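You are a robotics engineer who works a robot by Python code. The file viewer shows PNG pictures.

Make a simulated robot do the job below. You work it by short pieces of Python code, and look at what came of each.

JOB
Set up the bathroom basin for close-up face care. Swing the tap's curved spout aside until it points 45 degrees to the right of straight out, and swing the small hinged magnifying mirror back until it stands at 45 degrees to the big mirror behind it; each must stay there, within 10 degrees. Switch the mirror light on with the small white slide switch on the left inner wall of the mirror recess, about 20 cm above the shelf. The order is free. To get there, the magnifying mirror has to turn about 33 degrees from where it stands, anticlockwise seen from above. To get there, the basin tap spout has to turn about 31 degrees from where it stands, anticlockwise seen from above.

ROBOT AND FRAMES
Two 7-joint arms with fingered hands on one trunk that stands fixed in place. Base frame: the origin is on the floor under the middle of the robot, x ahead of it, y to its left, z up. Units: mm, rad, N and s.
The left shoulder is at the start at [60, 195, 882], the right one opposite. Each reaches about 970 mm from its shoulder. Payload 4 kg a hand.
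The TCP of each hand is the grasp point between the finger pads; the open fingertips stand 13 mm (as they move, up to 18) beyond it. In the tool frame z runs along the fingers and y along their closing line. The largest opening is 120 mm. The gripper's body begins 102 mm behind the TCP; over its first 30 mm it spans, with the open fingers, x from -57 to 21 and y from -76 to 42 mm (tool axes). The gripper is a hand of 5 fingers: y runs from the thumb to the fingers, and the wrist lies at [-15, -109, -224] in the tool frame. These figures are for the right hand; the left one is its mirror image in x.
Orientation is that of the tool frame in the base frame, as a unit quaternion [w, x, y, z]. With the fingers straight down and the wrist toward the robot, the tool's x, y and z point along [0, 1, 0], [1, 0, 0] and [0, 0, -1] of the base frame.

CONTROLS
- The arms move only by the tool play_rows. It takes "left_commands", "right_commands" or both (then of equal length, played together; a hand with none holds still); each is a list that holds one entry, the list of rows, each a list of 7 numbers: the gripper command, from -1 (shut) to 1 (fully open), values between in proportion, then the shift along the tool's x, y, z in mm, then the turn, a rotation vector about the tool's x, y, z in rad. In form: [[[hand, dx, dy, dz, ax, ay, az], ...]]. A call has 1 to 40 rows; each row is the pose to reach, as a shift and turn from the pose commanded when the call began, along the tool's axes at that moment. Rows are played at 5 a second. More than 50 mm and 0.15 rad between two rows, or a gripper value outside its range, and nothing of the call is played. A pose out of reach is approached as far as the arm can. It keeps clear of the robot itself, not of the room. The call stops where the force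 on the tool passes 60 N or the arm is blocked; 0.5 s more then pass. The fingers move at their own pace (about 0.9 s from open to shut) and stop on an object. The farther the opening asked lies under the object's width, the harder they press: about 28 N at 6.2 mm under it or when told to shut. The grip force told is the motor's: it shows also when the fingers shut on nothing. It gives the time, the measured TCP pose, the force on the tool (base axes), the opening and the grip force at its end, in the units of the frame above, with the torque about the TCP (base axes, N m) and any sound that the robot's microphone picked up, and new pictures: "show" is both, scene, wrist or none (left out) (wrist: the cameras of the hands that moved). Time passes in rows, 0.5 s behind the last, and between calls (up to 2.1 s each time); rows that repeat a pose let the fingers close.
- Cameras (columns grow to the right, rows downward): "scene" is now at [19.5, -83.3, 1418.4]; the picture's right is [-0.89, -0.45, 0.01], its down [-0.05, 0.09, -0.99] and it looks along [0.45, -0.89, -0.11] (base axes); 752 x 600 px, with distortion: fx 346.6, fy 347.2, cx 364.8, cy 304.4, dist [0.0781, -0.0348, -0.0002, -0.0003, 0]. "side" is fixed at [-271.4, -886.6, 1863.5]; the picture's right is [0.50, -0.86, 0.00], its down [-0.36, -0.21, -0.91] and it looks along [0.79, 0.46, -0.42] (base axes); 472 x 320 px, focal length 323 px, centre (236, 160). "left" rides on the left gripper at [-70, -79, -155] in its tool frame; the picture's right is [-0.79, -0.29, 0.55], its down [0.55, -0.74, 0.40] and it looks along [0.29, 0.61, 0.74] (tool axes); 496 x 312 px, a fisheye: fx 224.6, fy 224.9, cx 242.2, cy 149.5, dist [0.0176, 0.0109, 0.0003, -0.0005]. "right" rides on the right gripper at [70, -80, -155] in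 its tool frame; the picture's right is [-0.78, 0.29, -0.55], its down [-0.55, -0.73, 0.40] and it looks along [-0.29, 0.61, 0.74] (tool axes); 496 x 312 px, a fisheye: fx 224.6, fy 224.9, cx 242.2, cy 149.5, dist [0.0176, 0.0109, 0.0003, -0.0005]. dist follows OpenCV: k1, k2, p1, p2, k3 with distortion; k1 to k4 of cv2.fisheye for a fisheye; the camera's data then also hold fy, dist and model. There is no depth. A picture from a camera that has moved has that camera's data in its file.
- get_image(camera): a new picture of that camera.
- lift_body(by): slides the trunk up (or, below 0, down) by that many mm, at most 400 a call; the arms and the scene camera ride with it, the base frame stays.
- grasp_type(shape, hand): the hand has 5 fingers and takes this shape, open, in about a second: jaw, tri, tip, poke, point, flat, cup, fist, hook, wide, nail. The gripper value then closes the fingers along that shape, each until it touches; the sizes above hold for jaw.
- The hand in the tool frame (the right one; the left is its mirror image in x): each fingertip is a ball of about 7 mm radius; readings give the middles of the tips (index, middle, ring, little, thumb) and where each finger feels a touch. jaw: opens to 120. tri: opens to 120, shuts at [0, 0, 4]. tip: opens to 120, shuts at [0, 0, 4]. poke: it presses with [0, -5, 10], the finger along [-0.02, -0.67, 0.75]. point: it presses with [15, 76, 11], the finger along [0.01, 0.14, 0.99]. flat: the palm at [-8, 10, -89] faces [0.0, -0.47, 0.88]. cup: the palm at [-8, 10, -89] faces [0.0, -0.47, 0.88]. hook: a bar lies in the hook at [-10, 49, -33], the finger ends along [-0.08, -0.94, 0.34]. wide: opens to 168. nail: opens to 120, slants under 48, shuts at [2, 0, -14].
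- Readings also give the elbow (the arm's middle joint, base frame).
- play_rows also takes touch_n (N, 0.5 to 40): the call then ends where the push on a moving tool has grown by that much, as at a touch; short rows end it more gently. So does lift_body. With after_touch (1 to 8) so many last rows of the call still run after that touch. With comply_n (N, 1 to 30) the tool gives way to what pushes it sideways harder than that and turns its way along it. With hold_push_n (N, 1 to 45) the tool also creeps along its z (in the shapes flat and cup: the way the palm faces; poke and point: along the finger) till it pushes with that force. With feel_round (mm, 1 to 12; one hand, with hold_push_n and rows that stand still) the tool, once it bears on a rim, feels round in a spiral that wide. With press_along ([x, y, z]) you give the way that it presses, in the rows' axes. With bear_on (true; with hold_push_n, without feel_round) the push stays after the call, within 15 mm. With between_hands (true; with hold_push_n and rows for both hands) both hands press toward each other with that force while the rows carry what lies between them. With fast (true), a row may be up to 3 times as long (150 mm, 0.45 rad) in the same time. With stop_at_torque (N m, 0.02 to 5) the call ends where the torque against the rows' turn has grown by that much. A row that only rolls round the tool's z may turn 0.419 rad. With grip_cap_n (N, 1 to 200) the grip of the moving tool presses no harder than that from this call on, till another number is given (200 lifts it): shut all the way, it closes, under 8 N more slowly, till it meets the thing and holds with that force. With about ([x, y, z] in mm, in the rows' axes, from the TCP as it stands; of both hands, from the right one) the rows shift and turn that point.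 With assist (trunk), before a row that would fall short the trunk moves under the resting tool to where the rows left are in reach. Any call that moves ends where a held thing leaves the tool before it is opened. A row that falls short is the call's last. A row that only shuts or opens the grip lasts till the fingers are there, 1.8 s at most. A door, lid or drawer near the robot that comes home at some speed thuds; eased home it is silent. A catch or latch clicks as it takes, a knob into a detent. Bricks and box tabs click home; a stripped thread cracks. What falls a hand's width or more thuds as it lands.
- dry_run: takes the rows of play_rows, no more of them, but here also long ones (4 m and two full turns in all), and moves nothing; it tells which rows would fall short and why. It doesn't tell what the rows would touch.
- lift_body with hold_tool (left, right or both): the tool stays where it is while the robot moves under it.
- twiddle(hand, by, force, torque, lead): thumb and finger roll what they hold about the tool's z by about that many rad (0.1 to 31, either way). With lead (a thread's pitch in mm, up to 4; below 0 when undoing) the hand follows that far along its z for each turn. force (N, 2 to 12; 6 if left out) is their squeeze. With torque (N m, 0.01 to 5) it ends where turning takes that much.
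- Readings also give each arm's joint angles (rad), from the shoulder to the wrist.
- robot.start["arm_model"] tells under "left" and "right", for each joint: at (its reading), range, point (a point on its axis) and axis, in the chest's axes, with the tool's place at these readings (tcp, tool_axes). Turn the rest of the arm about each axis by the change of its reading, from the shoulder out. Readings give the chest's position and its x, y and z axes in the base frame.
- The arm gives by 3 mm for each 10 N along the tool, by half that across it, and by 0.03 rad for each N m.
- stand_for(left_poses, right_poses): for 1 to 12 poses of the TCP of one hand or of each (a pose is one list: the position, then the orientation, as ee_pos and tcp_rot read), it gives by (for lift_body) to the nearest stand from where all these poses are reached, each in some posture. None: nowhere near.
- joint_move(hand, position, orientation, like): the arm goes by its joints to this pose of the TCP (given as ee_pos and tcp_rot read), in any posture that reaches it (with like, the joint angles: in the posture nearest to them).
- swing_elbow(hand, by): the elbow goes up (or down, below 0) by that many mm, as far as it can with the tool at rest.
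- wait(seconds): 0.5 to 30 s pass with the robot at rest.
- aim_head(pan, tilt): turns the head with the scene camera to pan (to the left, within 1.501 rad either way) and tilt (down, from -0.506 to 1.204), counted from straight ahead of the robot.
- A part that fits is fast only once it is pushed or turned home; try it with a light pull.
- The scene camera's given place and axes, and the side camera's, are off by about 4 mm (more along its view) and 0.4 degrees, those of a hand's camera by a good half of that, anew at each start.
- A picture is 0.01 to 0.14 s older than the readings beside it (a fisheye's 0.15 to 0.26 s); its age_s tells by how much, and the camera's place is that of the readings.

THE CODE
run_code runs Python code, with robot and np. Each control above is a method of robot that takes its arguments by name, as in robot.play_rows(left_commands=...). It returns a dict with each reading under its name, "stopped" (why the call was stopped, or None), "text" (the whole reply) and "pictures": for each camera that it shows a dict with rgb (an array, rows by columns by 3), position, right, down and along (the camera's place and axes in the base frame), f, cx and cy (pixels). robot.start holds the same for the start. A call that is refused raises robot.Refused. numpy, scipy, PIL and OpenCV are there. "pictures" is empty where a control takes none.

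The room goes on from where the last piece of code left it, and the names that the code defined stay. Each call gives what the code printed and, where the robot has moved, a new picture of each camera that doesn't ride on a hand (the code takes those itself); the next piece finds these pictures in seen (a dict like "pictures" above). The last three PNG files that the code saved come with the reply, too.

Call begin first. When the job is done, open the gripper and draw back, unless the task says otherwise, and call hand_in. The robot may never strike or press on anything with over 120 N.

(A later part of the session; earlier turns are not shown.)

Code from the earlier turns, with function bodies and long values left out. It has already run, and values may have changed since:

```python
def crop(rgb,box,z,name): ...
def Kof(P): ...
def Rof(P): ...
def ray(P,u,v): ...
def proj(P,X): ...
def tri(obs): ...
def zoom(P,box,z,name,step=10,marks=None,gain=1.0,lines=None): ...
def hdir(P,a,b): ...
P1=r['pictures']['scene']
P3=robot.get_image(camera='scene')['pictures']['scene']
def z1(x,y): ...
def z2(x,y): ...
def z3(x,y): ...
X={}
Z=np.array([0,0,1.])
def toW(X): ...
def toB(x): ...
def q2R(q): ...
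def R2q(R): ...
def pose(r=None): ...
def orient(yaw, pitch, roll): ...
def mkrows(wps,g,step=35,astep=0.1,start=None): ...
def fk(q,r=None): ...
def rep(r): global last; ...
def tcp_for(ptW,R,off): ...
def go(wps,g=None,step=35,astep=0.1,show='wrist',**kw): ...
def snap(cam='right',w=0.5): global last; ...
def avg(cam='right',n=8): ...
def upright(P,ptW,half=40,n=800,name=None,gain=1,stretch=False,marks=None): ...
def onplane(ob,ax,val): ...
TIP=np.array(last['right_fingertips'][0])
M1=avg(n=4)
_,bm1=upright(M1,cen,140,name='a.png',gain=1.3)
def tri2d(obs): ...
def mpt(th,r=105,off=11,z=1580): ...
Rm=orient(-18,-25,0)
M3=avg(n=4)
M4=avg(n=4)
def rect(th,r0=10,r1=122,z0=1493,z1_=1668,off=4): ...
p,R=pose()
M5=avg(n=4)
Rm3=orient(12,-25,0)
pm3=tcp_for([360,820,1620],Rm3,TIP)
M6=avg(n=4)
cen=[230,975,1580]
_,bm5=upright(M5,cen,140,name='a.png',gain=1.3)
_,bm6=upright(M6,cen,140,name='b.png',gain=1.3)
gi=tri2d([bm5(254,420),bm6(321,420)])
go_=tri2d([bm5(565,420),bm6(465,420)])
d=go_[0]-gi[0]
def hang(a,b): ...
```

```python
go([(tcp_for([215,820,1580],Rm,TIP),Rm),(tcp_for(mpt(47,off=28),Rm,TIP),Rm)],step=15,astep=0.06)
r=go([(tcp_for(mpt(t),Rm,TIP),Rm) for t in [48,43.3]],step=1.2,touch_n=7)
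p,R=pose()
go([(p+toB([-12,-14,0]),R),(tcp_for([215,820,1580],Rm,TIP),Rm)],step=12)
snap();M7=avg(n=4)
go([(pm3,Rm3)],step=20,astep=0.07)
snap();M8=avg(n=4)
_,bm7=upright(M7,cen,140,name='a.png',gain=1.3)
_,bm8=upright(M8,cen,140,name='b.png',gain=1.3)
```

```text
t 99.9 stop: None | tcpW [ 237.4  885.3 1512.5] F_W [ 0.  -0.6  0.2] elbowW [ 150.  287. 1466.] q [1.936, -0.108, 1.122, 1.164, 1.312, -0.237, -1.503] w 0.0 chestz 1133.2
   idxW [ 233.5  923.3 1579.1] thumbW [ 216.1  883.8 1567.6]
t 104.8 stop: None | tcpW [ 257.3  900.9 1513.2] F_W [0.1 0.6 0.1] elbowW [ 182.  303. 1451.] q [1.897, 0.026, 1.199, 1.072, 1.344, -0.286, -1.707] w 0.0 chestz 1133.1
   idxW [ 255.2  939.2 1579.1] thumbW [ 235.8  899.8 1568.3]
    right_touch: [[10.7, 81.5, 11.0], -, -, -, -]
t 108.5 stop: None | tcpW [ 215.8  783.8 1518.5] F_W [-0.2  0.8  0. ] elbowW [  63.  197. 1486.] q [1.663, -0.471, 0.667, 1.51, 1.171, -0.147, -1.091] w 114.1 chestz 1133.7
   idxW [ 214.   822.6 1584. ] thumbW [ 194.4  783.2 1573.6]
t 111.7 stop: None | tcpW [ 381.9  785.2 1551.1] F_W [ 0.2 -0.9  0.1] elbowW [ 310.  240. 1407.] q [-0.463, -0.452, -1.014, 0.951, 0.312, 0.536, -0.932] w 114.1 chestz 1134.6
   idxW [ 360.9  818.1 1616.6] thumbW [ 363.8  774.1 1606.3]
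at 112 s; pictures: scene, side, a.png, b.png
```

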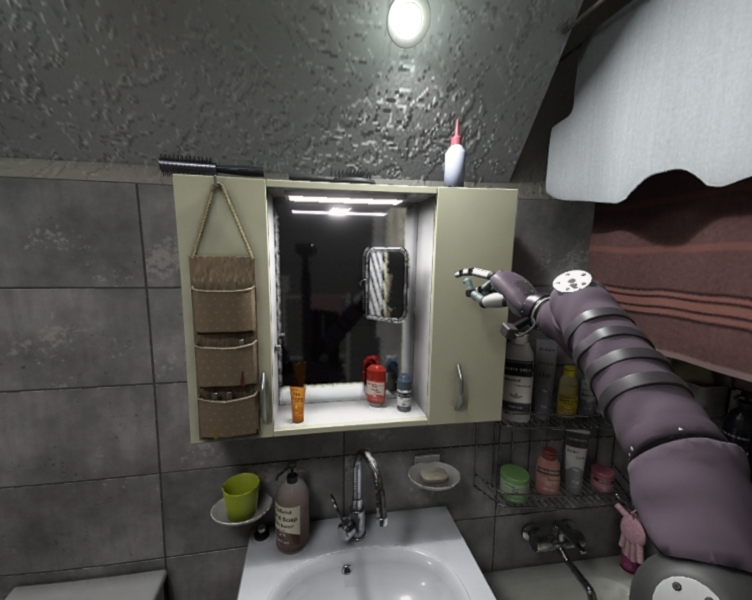

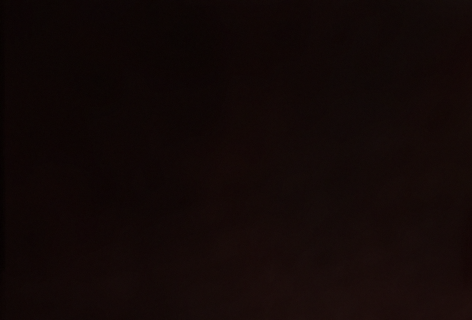

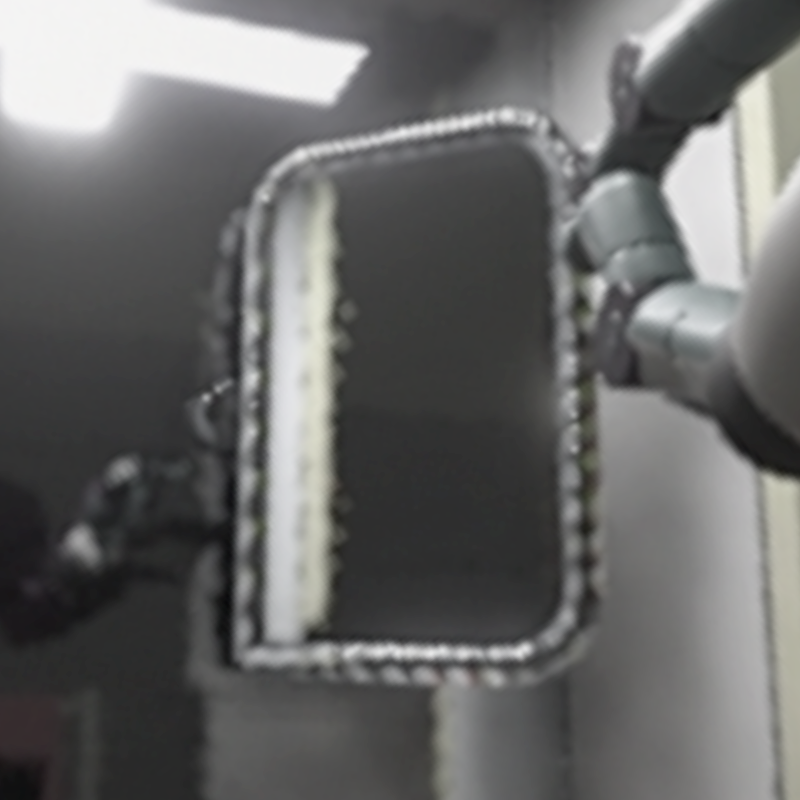

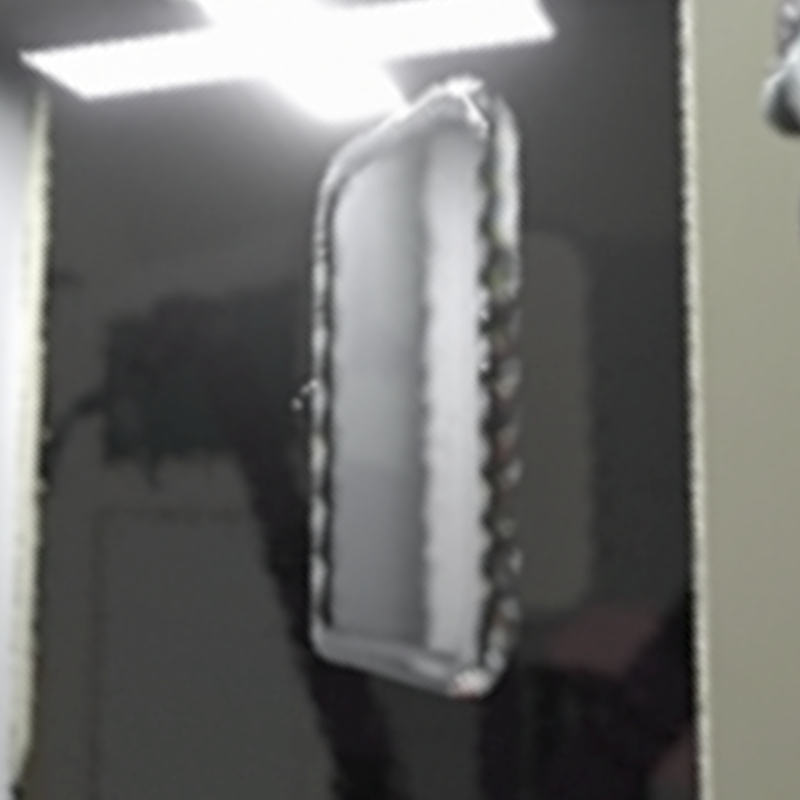

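```python
gi=tri2d([bm7(251,420),bm8(321,420)]);go_=tri2d([bm7(571,420),bm8(484,420)]);print(gi,go_)
d=go_[0]-gi[0];print(np.degrees(np.arctan2(-d[1],d[0])),np.linalg.norm(d))
print('top edge',hang(bm7(320,150),bm7(490,118)),hang(bm8(350,145),bm8(440,91)))
Rt=orient(15,-45,0)
w=[(tcp_for([330,770,1520],Rm3,TIP),Rm3),(tcp_for([290,750,1130],Rt,TIP),Rt)]
pt=w[-1][0];print('cam',toW(pt+Rt@[70,-80,-155]),'wrist',toW(pt+Rt@[-15,-109,-224]))
print(robot.dry_run(right_commands=[mkrows(w,1,25,0.08)])['text'])
go(w,step=22,astep=0.06)
snap();T1=avg(n=4);zoom(T1,(0,0,496,312),2.5,'a.png',step=20,marks=proj(T1,[X['spouttip'],X['tapbase']]))
```

```text
(array([ 186.1, 1011.4]), [0.0, -0.0]) (array([270.8, 929.1]), [0.0, -0.0])
44.17664428007752 118.09902624492716
top edge 45.66024892607905 43.11390143098298
cam [ 292.73   520.355 1134.031] wrist [ 392.768  475.419 1162.315]
every row is in reach
right fingertips at the last pose, as now bent (base frame): [[329.0, -734.0, 1132.0], [220.0, -699.0, 1122.0], [208.0, -708.0, 1125.0], [200.0, -717.0, 1129.0], [293.0, -706.0, 1136.0]]
t 118.3 stop: None | tcpW [ 313.3  699.3 1080.7] F_W [-0.3  0.3  1.2] elbowW [ 423.  128. 1258.] q [-0.368, -1.066, -1.173, 2.068, 0.187, 0.056, -1.426] w 114.1 chestz 1134.6
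   idxW [ 285.1  749.8 1130.3] thumbW [ 291.   705.2 1135.1]
at 119 s; pictures: scene, side, a.png
```

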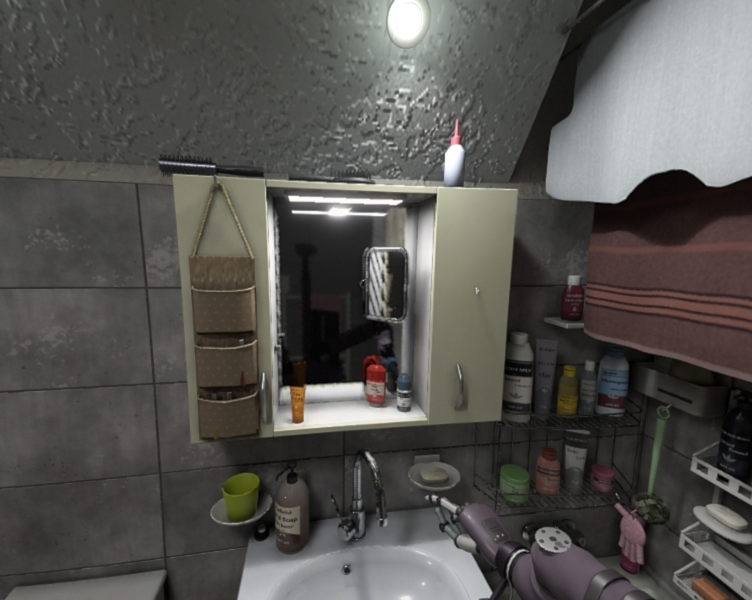

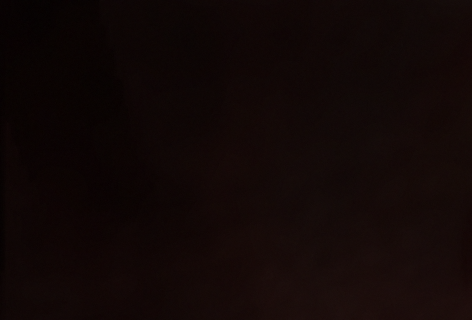

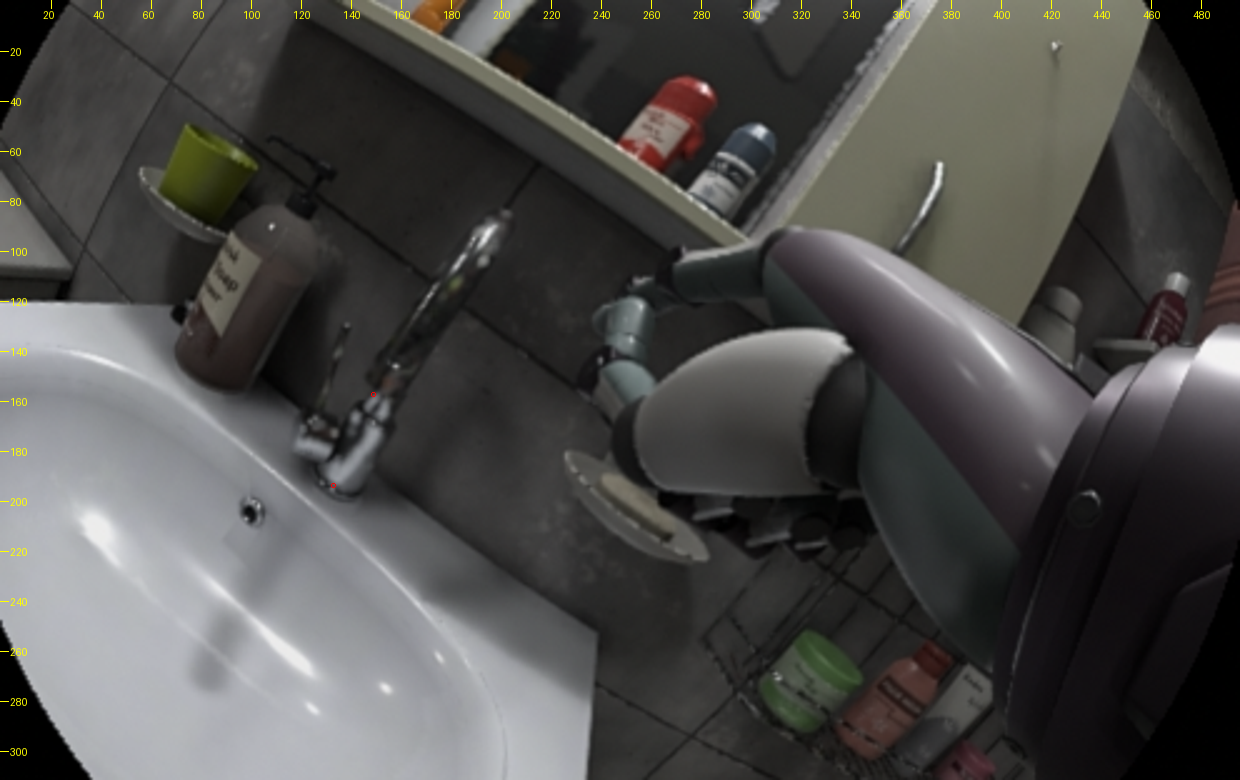

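```python
Rt2=orient(-12,-45,0)
w=[(tcp_for([190,745,1110],Rt2,TIP),Rt2)]
pt=w[-1][0];print('cam',toW(pt+Rt2@[70,-80,-155]),'wrist',toW(pt+Rt2@[-15,-109,-224]))
print(robot.dry_run(right_commands=[mkrows(w,1,25,0.08)])['text'])
go(w,step=15,astep=0.06)
snap();T2=avg(n=6)
cen=[180,880,1010]
_,bt1=upright(T1,cen,170,name='a.png',gain=1.6)
_,bt2=upright(T2,cen,170,name='b.png',gain=1.6)
```

```text
cam [  88.175  539.146 1114.031] wrist [ 156.91   453.691 1142.315]
every row is in reach
right fingertips at the last pose, as now bent (base frame): [[394.0, -663.0, 1113.0], [313.0, -582.0, 1102.0], [298.0, -584.0, 1106.0], [287.0, -589.0, 1109.0], [375.0, -622.0, 1116.0]]
t 121.3 stop: None | tcpW [ 192.6  689.3 1062.2] F_W [ 0.5  1.2 -1. ] elbowW [ 424.  231. 1251.] q [-0.71, -0.998, -1.129, 2.489, 0.405, -1.162, -1.443] w 114.1 chestz 1134.6
   idxW [ 191.2  747.1 1111.9] thumbW [ 175.8  704.8 1116.7]
at 122 s; pictures: scene, side, a.png, b.png
```

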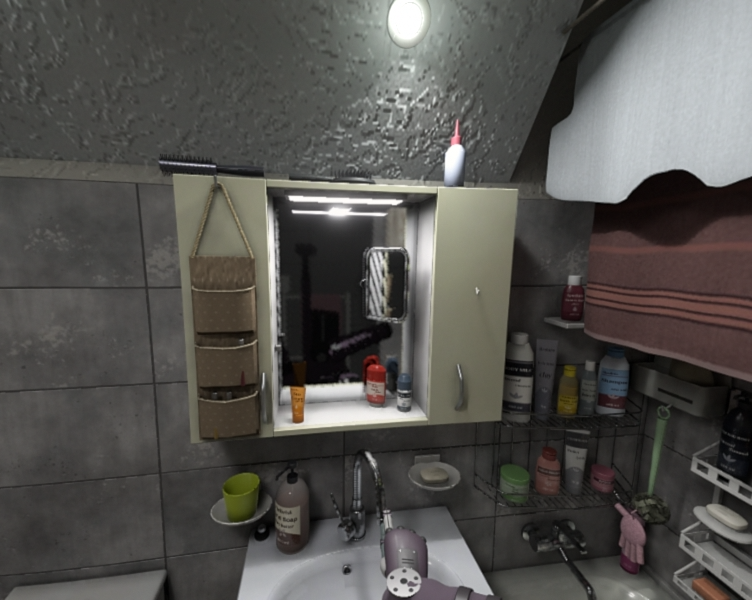

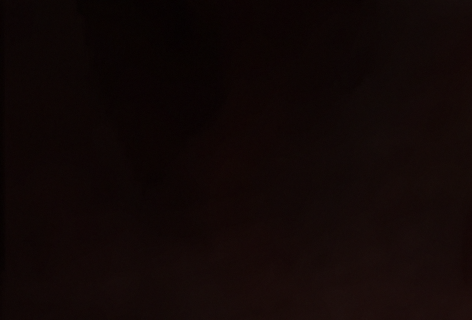

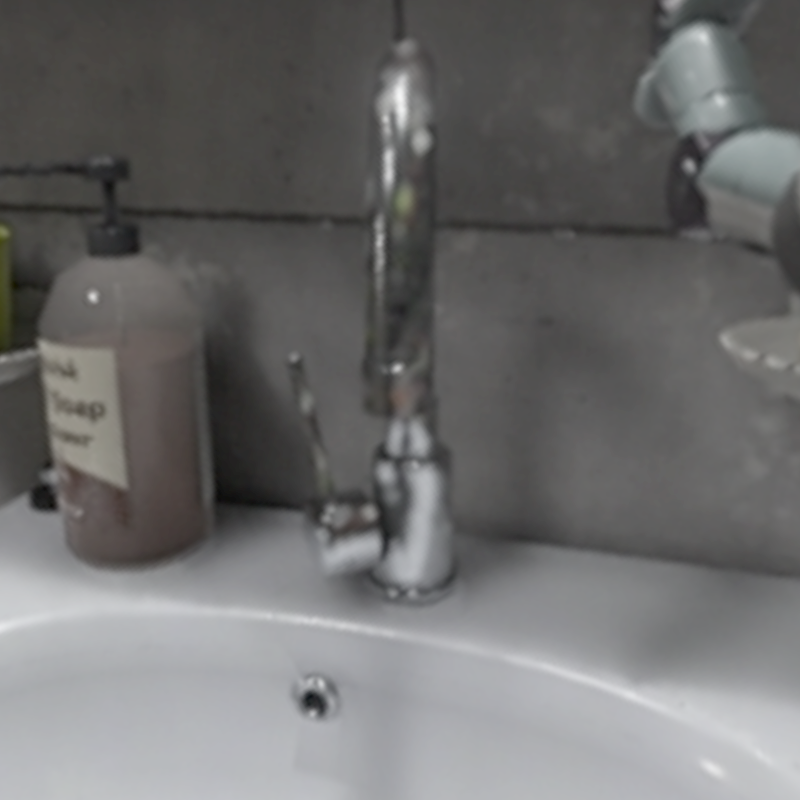

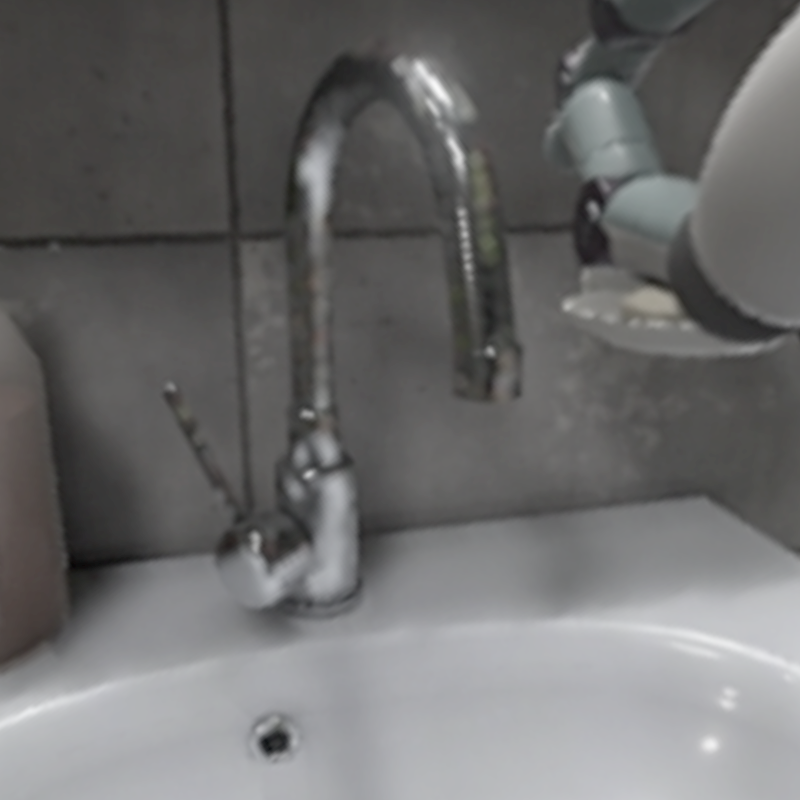

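```python
ax,_=tri2d([bt1(413,500),bt2(319,500)]);print('axis',ax,tri2d([bt1(414,583),bt2(321,595)]),tri2d([bt1(413,500),bt2(319,500),(P1,358,430),(P3,357.5,420)]))
tip,e=tri([bt1(396,392),bt2(487,378)]);tip=toW(tip);print(tip,e)
print(tri2d([bt1(401,250),bt2(477,250)]))
d=tip[:2]-ax;print(np.degrees(np.arctan2(d[0],-d[1])),np.linalg.norm(d))
print('lever',toW(tri([bt1(294,358),bt2(170,390)])[0]))
print('basin back edge',hang(bt2(75,567),bt2(700,495)),hang(bt1(220,503),bt1(790,575)))
```

```text
axis [159.1 972.2] (array([159.2, 975. ]), [0.0, -0.0]) (array([160.9, 966.5]), [-0.1, -2.6, 1.4, 1.4])
[ 196.597  821.294 1033.569] [array([ 0.2, -0.2]), array([-0.1,  0.3])]
(array([195.3, 831.6]), [0.0, -0.0])
13.953995880798901 155.49509225107616
lever [ 85.408 984.834 992.452]
basin back edge 0.12065059966047897 178.8194601309176
at 122 s; pictures: none, as the robot has not moved
```

```python
A_=np.array([159.3,972.])
def spose(th,r=140,off=18,z=1055):
    t=np.radians(th);x=A_+r*np.array([np.sin(t),-np.cos(t)])-off*np.array([np.cos(t),np.sin(t)])
    R=orient(th-5,-35,0);return (tcp_for([x[0],x[1],z],R,TIP),R)
w=[spose(14,r=225,off=35,z=1075),spose(14,r=185,off=35),spose(14,off=33)]
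print(robot.dry_run(right_commands=[mkrows(w+[spose(t) for t in [14,25,35,46]],1,25,0.08)])['text'])
go(w,step=12,astep=0.05)
snap();T3=avg(n=4);zoom(T3,(0,0,496,312),2.5,'a.png',step=20,gain=1.4)
```

```text
every row is in reach
right fingertips at the last pose, as now bent (base frame): [[434.0, -783.0, 1056.0], [325.0, -800.0, 1027.0], [317.0, -813.0, 1029.0], [313.0, -825.0, 1032.0], [390.0, -774.0, 1052.0]]
t 125.7 stop: None | tcpW [181.2 784.5 996.8] F_W [ 0.5 -0.1  0.1] elbowW [ 437.  258. 1155.] q [-0.862, -1.227, -1.482, 2.232, -0.29, -0.648, -1.269] w 114.1 chestz 1134.9
   idxW [ 160.   828.9 1055. ] thumbW [ 160.9  783.7 1052.3]
at 126 s; pictures: scene, side, a.png
```

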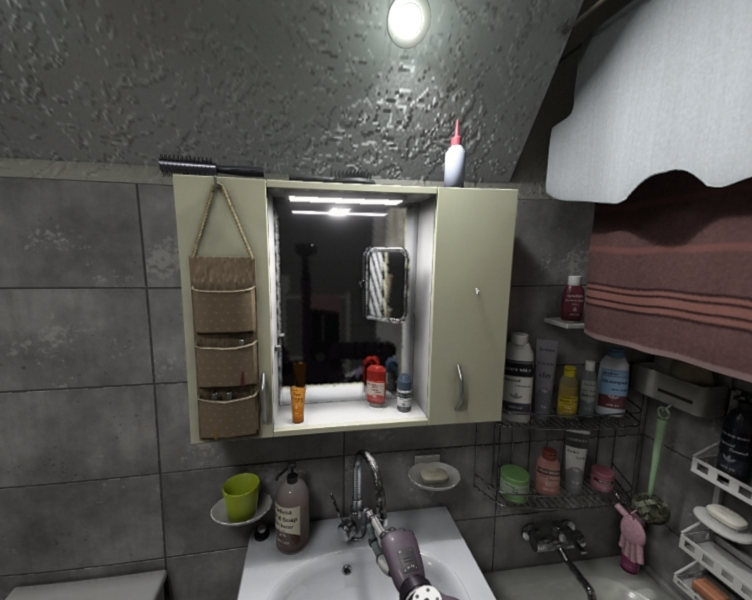

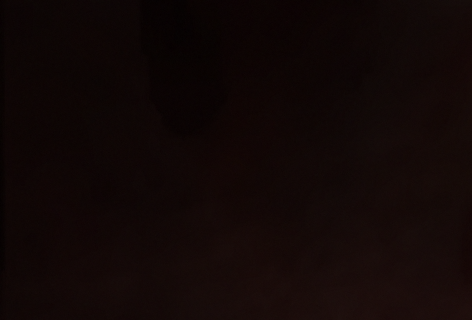

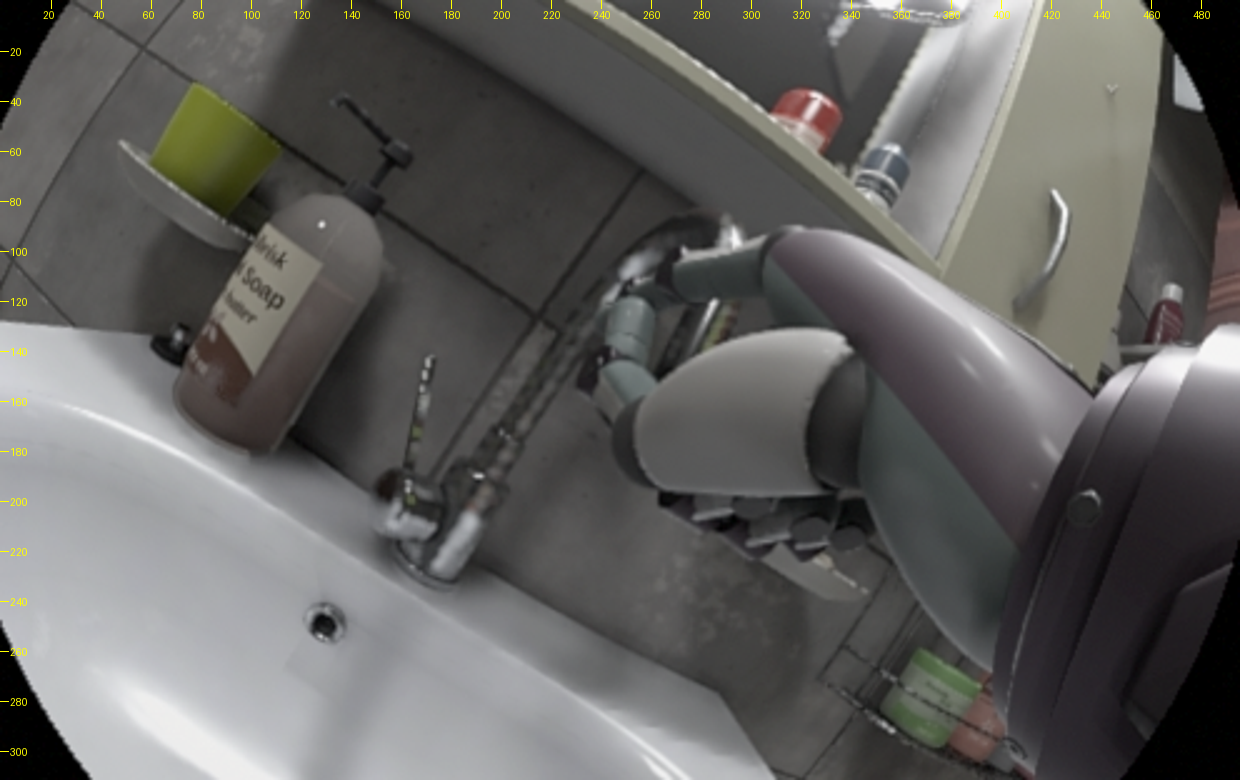

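```python
r=go([spose(t,r=138) for t in [14,19,24,28]],step=2.0,touch_n=9)
snap();T4=avg(n=4);zoom(T4,(0,0,496,312),2.5,'a.png',step=20,gain=1.4)
```

```text
t 133.5 stop: None | tcpW [239.1 803.6 996.4] F_W [-0.8 -0.5  0.4] elbowW [ 444.  230. 1091.] q [-0.817, -1.433, -1.36, 1.974, -0.571, -0.042, -1.117] w 114.1 chestz 1134.9
   idxW [ 208.   839.8 1055.4] thumbW [ 220.   797.8 1052. ]
    right_touch: [[7.9, 73.6, -7.0], -, -, -, -]
at 134 s; pictures: scene, side, a.png
```

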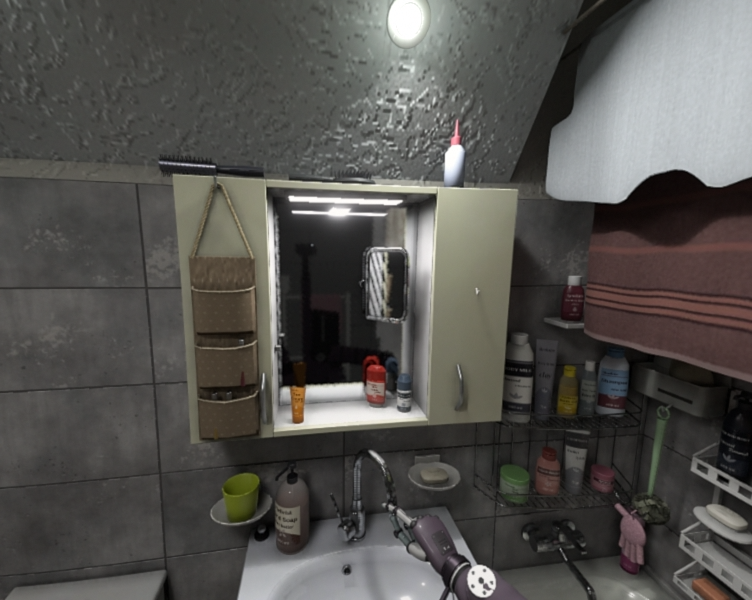

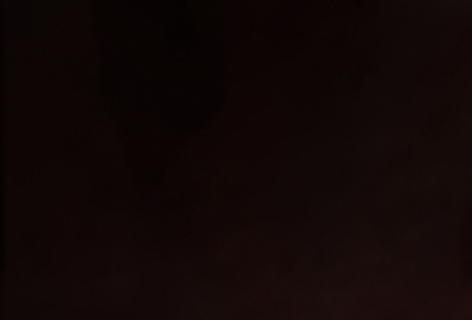

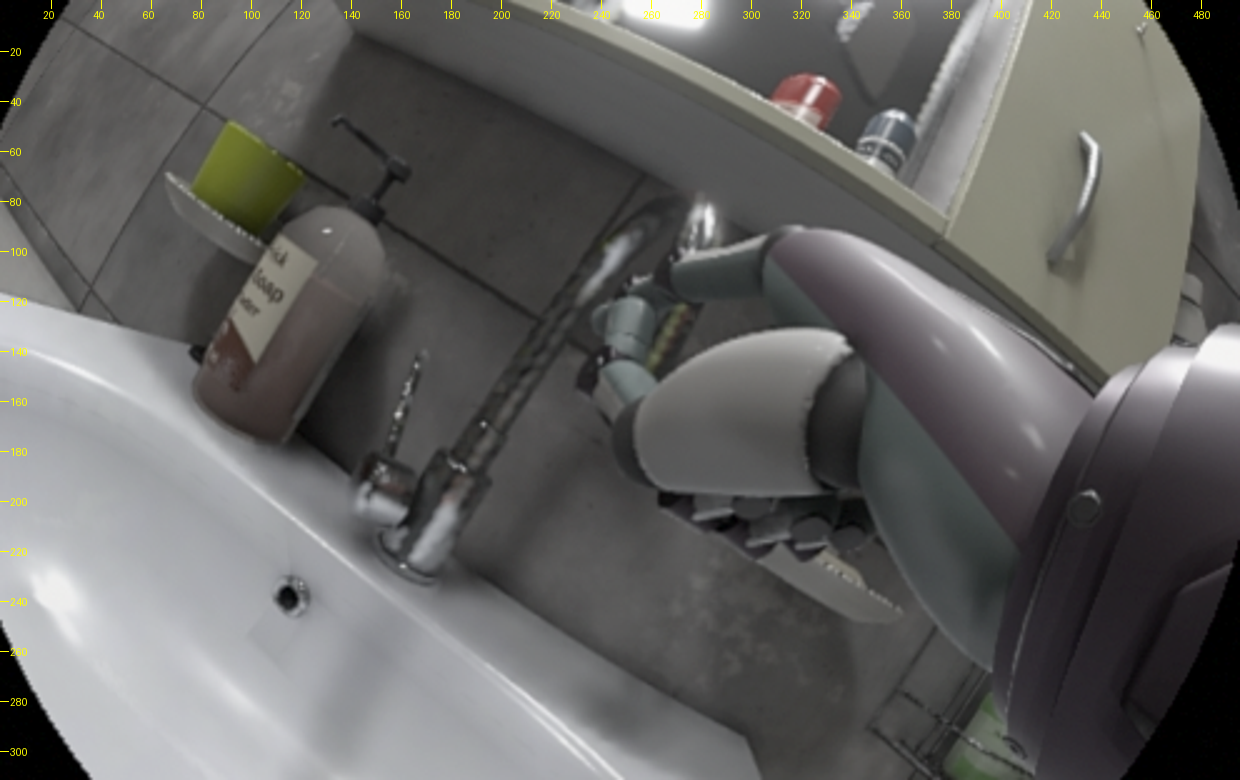

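```python
r=go([spose(t,r=138) for t in [32,36,40,45]],step=2.0,touch_n=9)
go([spose(45,r=138,off=32),spose(45,r=200,off=35,z=1065)],step=8)
Rt3=orient(25,-45,0)
go([(tcp_for([385,770,1110],Rt3,TIP),Rt3)],step=14,astep=0.05)
snap();T5=avg(n=6)
go([(tcp_for([285,750,1110],orient(-3,-45,0),TIP),orient(-3,-45,0))],step=14,astep=0.05)
snap();T6=avg(n=6)
cen=[215,915,1010]
_,bt5=upright(T5,cen,170,name='a.png',gain=1.6)
_,bt6=upright(T6,cen,170,name='b.png',gain=1.6)
```

```text
t 140.7 stop: None | tcpW [284.8 834.5 997.2] F_W [-0.2 -1.1 -0.1] elbowW [ 427.  303. 1122.] q [-1.007, -1.306, -1.428, 1.332, 0.096, 0.696, -1.702] w 0.1 chestz 1133.3
   idxW [ 243.1  860.2 1055.5] thumbW [ 267.7  823.1 1052.6]
    right_touch: [[8.4, 73.0, -9.2], -, -, -, -]
t 143.3 stop: None | tcpW [ 314.9  777.9 1007.5] F_W [ 0.6 -0.1  0.2] elbowW [ 441.  247. 1129.] q [-0.84, -1.309, -1.391, 1.447, 0.119, 0.742, -1.688] w 0.1 chestz 1133.3
   idxW [ 273.8  804.2 1066. ] thumbW [ 298.2  766.9 1063.2]
t 146.0 stop: None | tcpW [ 422.8  724.  1060.7] F_W [ 0.2 -0.5  0.4] elbowW [ 435.  182. 1227.] q [-0.564, -1.082, -1.374, 1.524, 0.187, 0.628, -1.534] w 0.1 chestz 1133.7
   idxW [ 385.4  768.  1110.3] thumbW [ 400.   726.2 1115.2]
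t 149.2 stop: None | tcpW [ 294.6  694.  1061. ] F_W [-0.1 -0.1  0.1] elbowW [ 437.  133. 1222.] q [-0.435, -1.166, -1.124, 2.283, 0.419, -0.529, -1.676] w 0.1 chestz 1133.2
   idxW [ 282.6  750.8 1110.3] thumbW [ 275.1  707.1 1115.3]
at 150 s; pictures: scene, side, a.png, b.png
```

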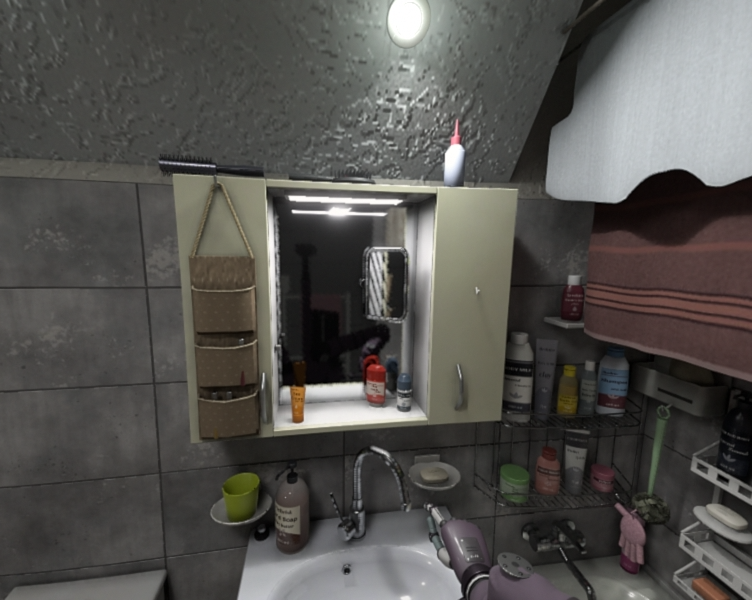

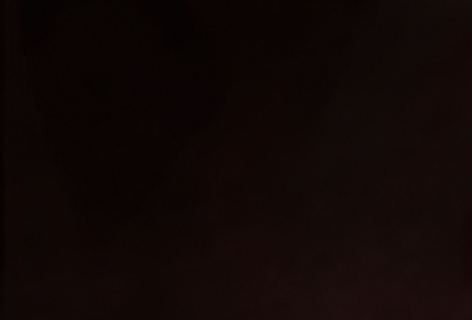

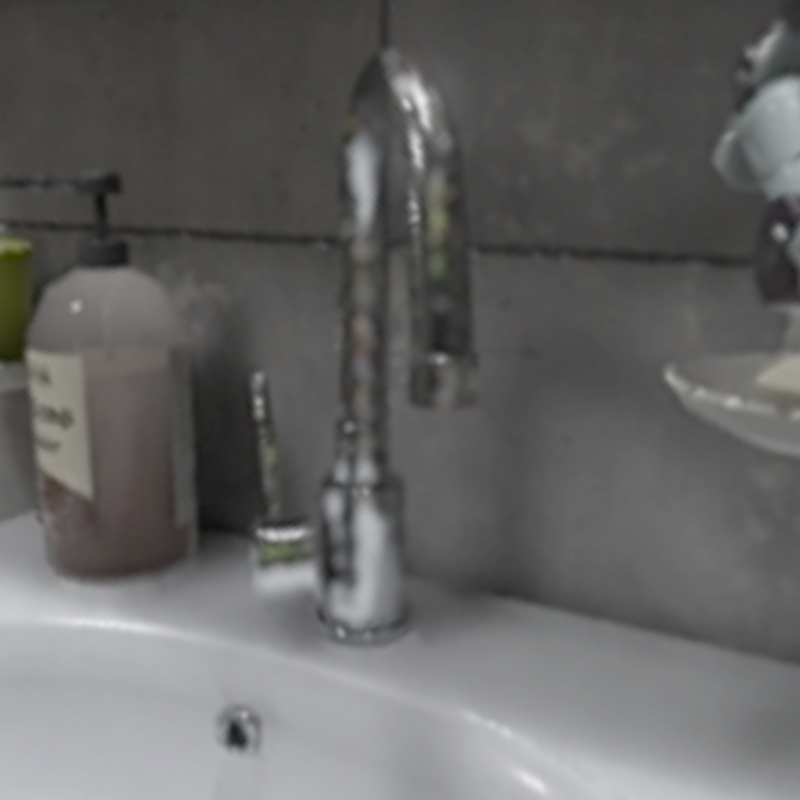

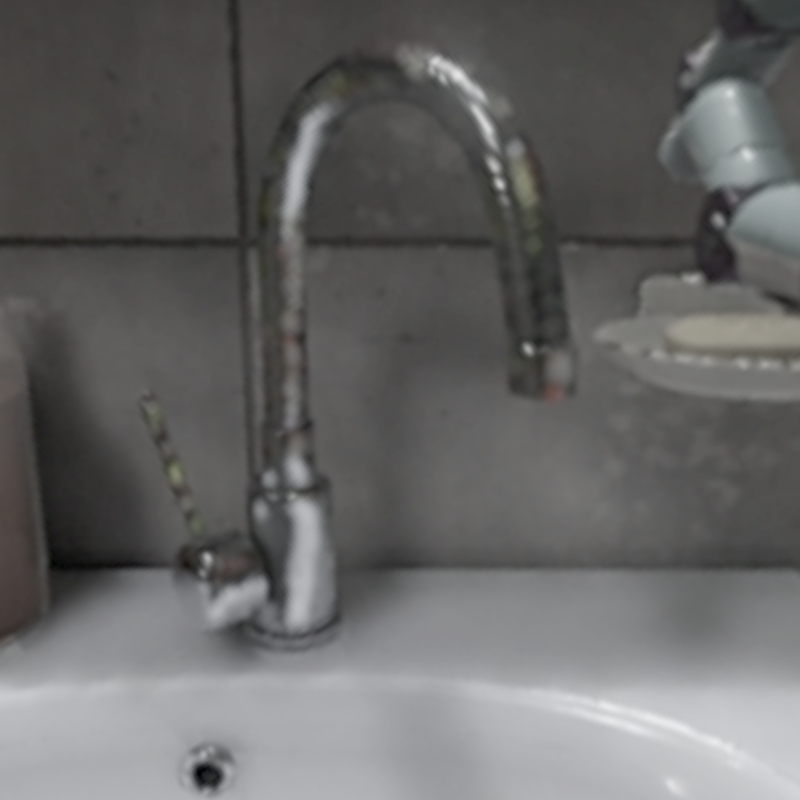

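```python
ax2,_=tri2d([bt5(362,510),bt6(291,510)]);tip2,e=tri([bt5(443,382),bt6(542,374)]);tip2=toW(tip2);print(ax2,tip2,e)
d=tip2[:2]-ax2;print('spout',np.degrees(np.arctan2(d[0],-d[1])),np.linalg.norm(d))
print('lever',toW(tri([bt5(260,378),bt6(148,398)])[0]))
Rf=orient(15,-35,0)
w=[(tcp_for([330,690,1160],Rf,TIP),Rf),(tcp_for([370,660,1230],Rf,TIP),Rf)]
print(robot.dry_run(right_commands=[mkrows(w,1,25,0.08)])['text'])
go(w,step=15,astep=0.05)
r=robot.grasp_type(shape='jaw',hand='right');rep(r)
r=robot.play_rows(right_commands=[[[1,0,0,0,0,0,0]]*3],show='none');rep(r)
r=robot.lift_body(by=-100);rep(r)
r=robot.wait(seconds=5)
PF=robot.get_image(camera='scene')['pictures']['scene']
zoom(PF,(170,80,540,560),2.5,'a.png',step=20,gain=1.2,lines=[proj(PF,rect(45,r1=118))],marks=proj(PF,[toB(tip2)]))
```

```text
[160.1 970.4] [ 265.939  857.625 1035.201] [array([ 0.1, -0.2]), array([-0.1,  0.2])]
spout 43.18271376689969 154.66126736646595
lever [ 89.678 979.623 993.123]
every row is in reach
right fingertips at the last pose, as now bent (base frame): [[206.0, -727.0, 1229.0], [99.0, -694.0, 1200.0], [86.0, -703.0, 1203.0], [78.0, -712.0, 1206.0], [169.0, -700.0, 1226.0]]
t 153.1 stop: None | tcpW [ 393.2  618.6 1171.6] F_W [-0.2 -0.9  0. ] elbowW [ 397.   32. 1242.] q [-0.103, -1.216, -1.014, 1.979, 0.337, 0.379, -1.538] w 0.1 chestz 1132.7
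   idxW [ 366.8  659.3 1230.3] thumbW [ 373.4  615.3 1227.2]
t 154.0 stop: None | tcpW [ 393.4  618.6 1171.5] F_W [ 0.  -0.1  0. ] elbowW [ 397.   32. 1242.] q [-0.103, -1.216, -1.014, 1.979, 0.337, 0.38, -1.539] w 110.9 chestz 1132.8
   idxW [ 376.9  657.3 1223.1] thumbW [ 401.4  585.7 1118.5]
t 154.8 stop: None | tcpW [ 393.4  618.6 1171.5] F_W [ 0.4 -0.1  0.2] elbowW [ 397.   32. 1242.] q [-0.103, -1.218, -1.014, 1.979, 0.337, 0.379, -1.539] w 119.0 chestz 1132.8
   idxW [ 376.9  657.3 1223.1] thumbW [ 403.1  583.4 1115.5]
t 156.6 stop: None | tcpW [ 393.9  619.  1072.9] F_W [-0.   0.3  0.1] elbowW [ 398.   30. 1142.] q [-0.103, -1.218, -1.011, 1.979, 0.328, 0.377, -1.531] w 119.0 chestz 1033.1
   idxW [ 377.4  657.7 1124.5] thumbW [ 403.5  583.8 1016.9]
at 162 s; pictures: scene, side, a.png
```

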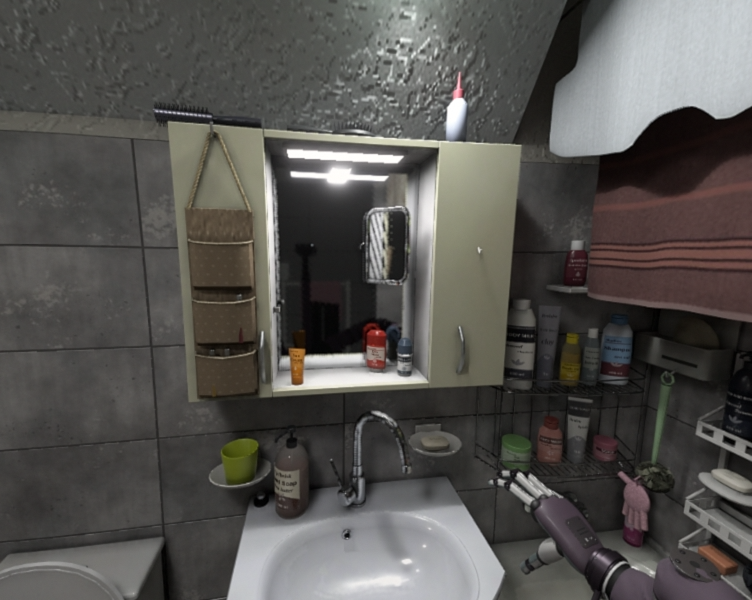

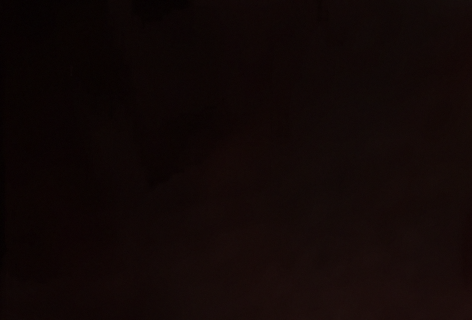

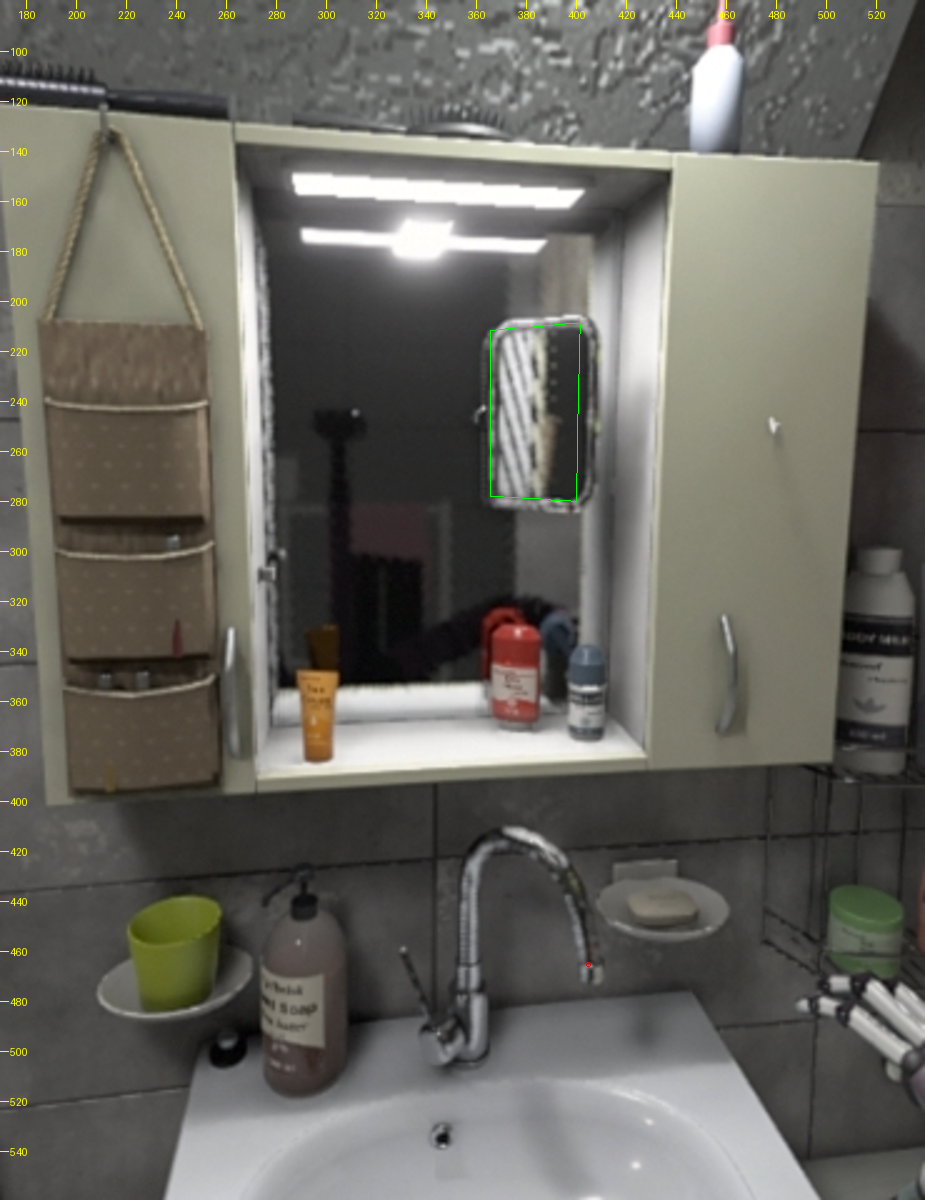

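Request:
hand_in()

```text
Handed in.
```

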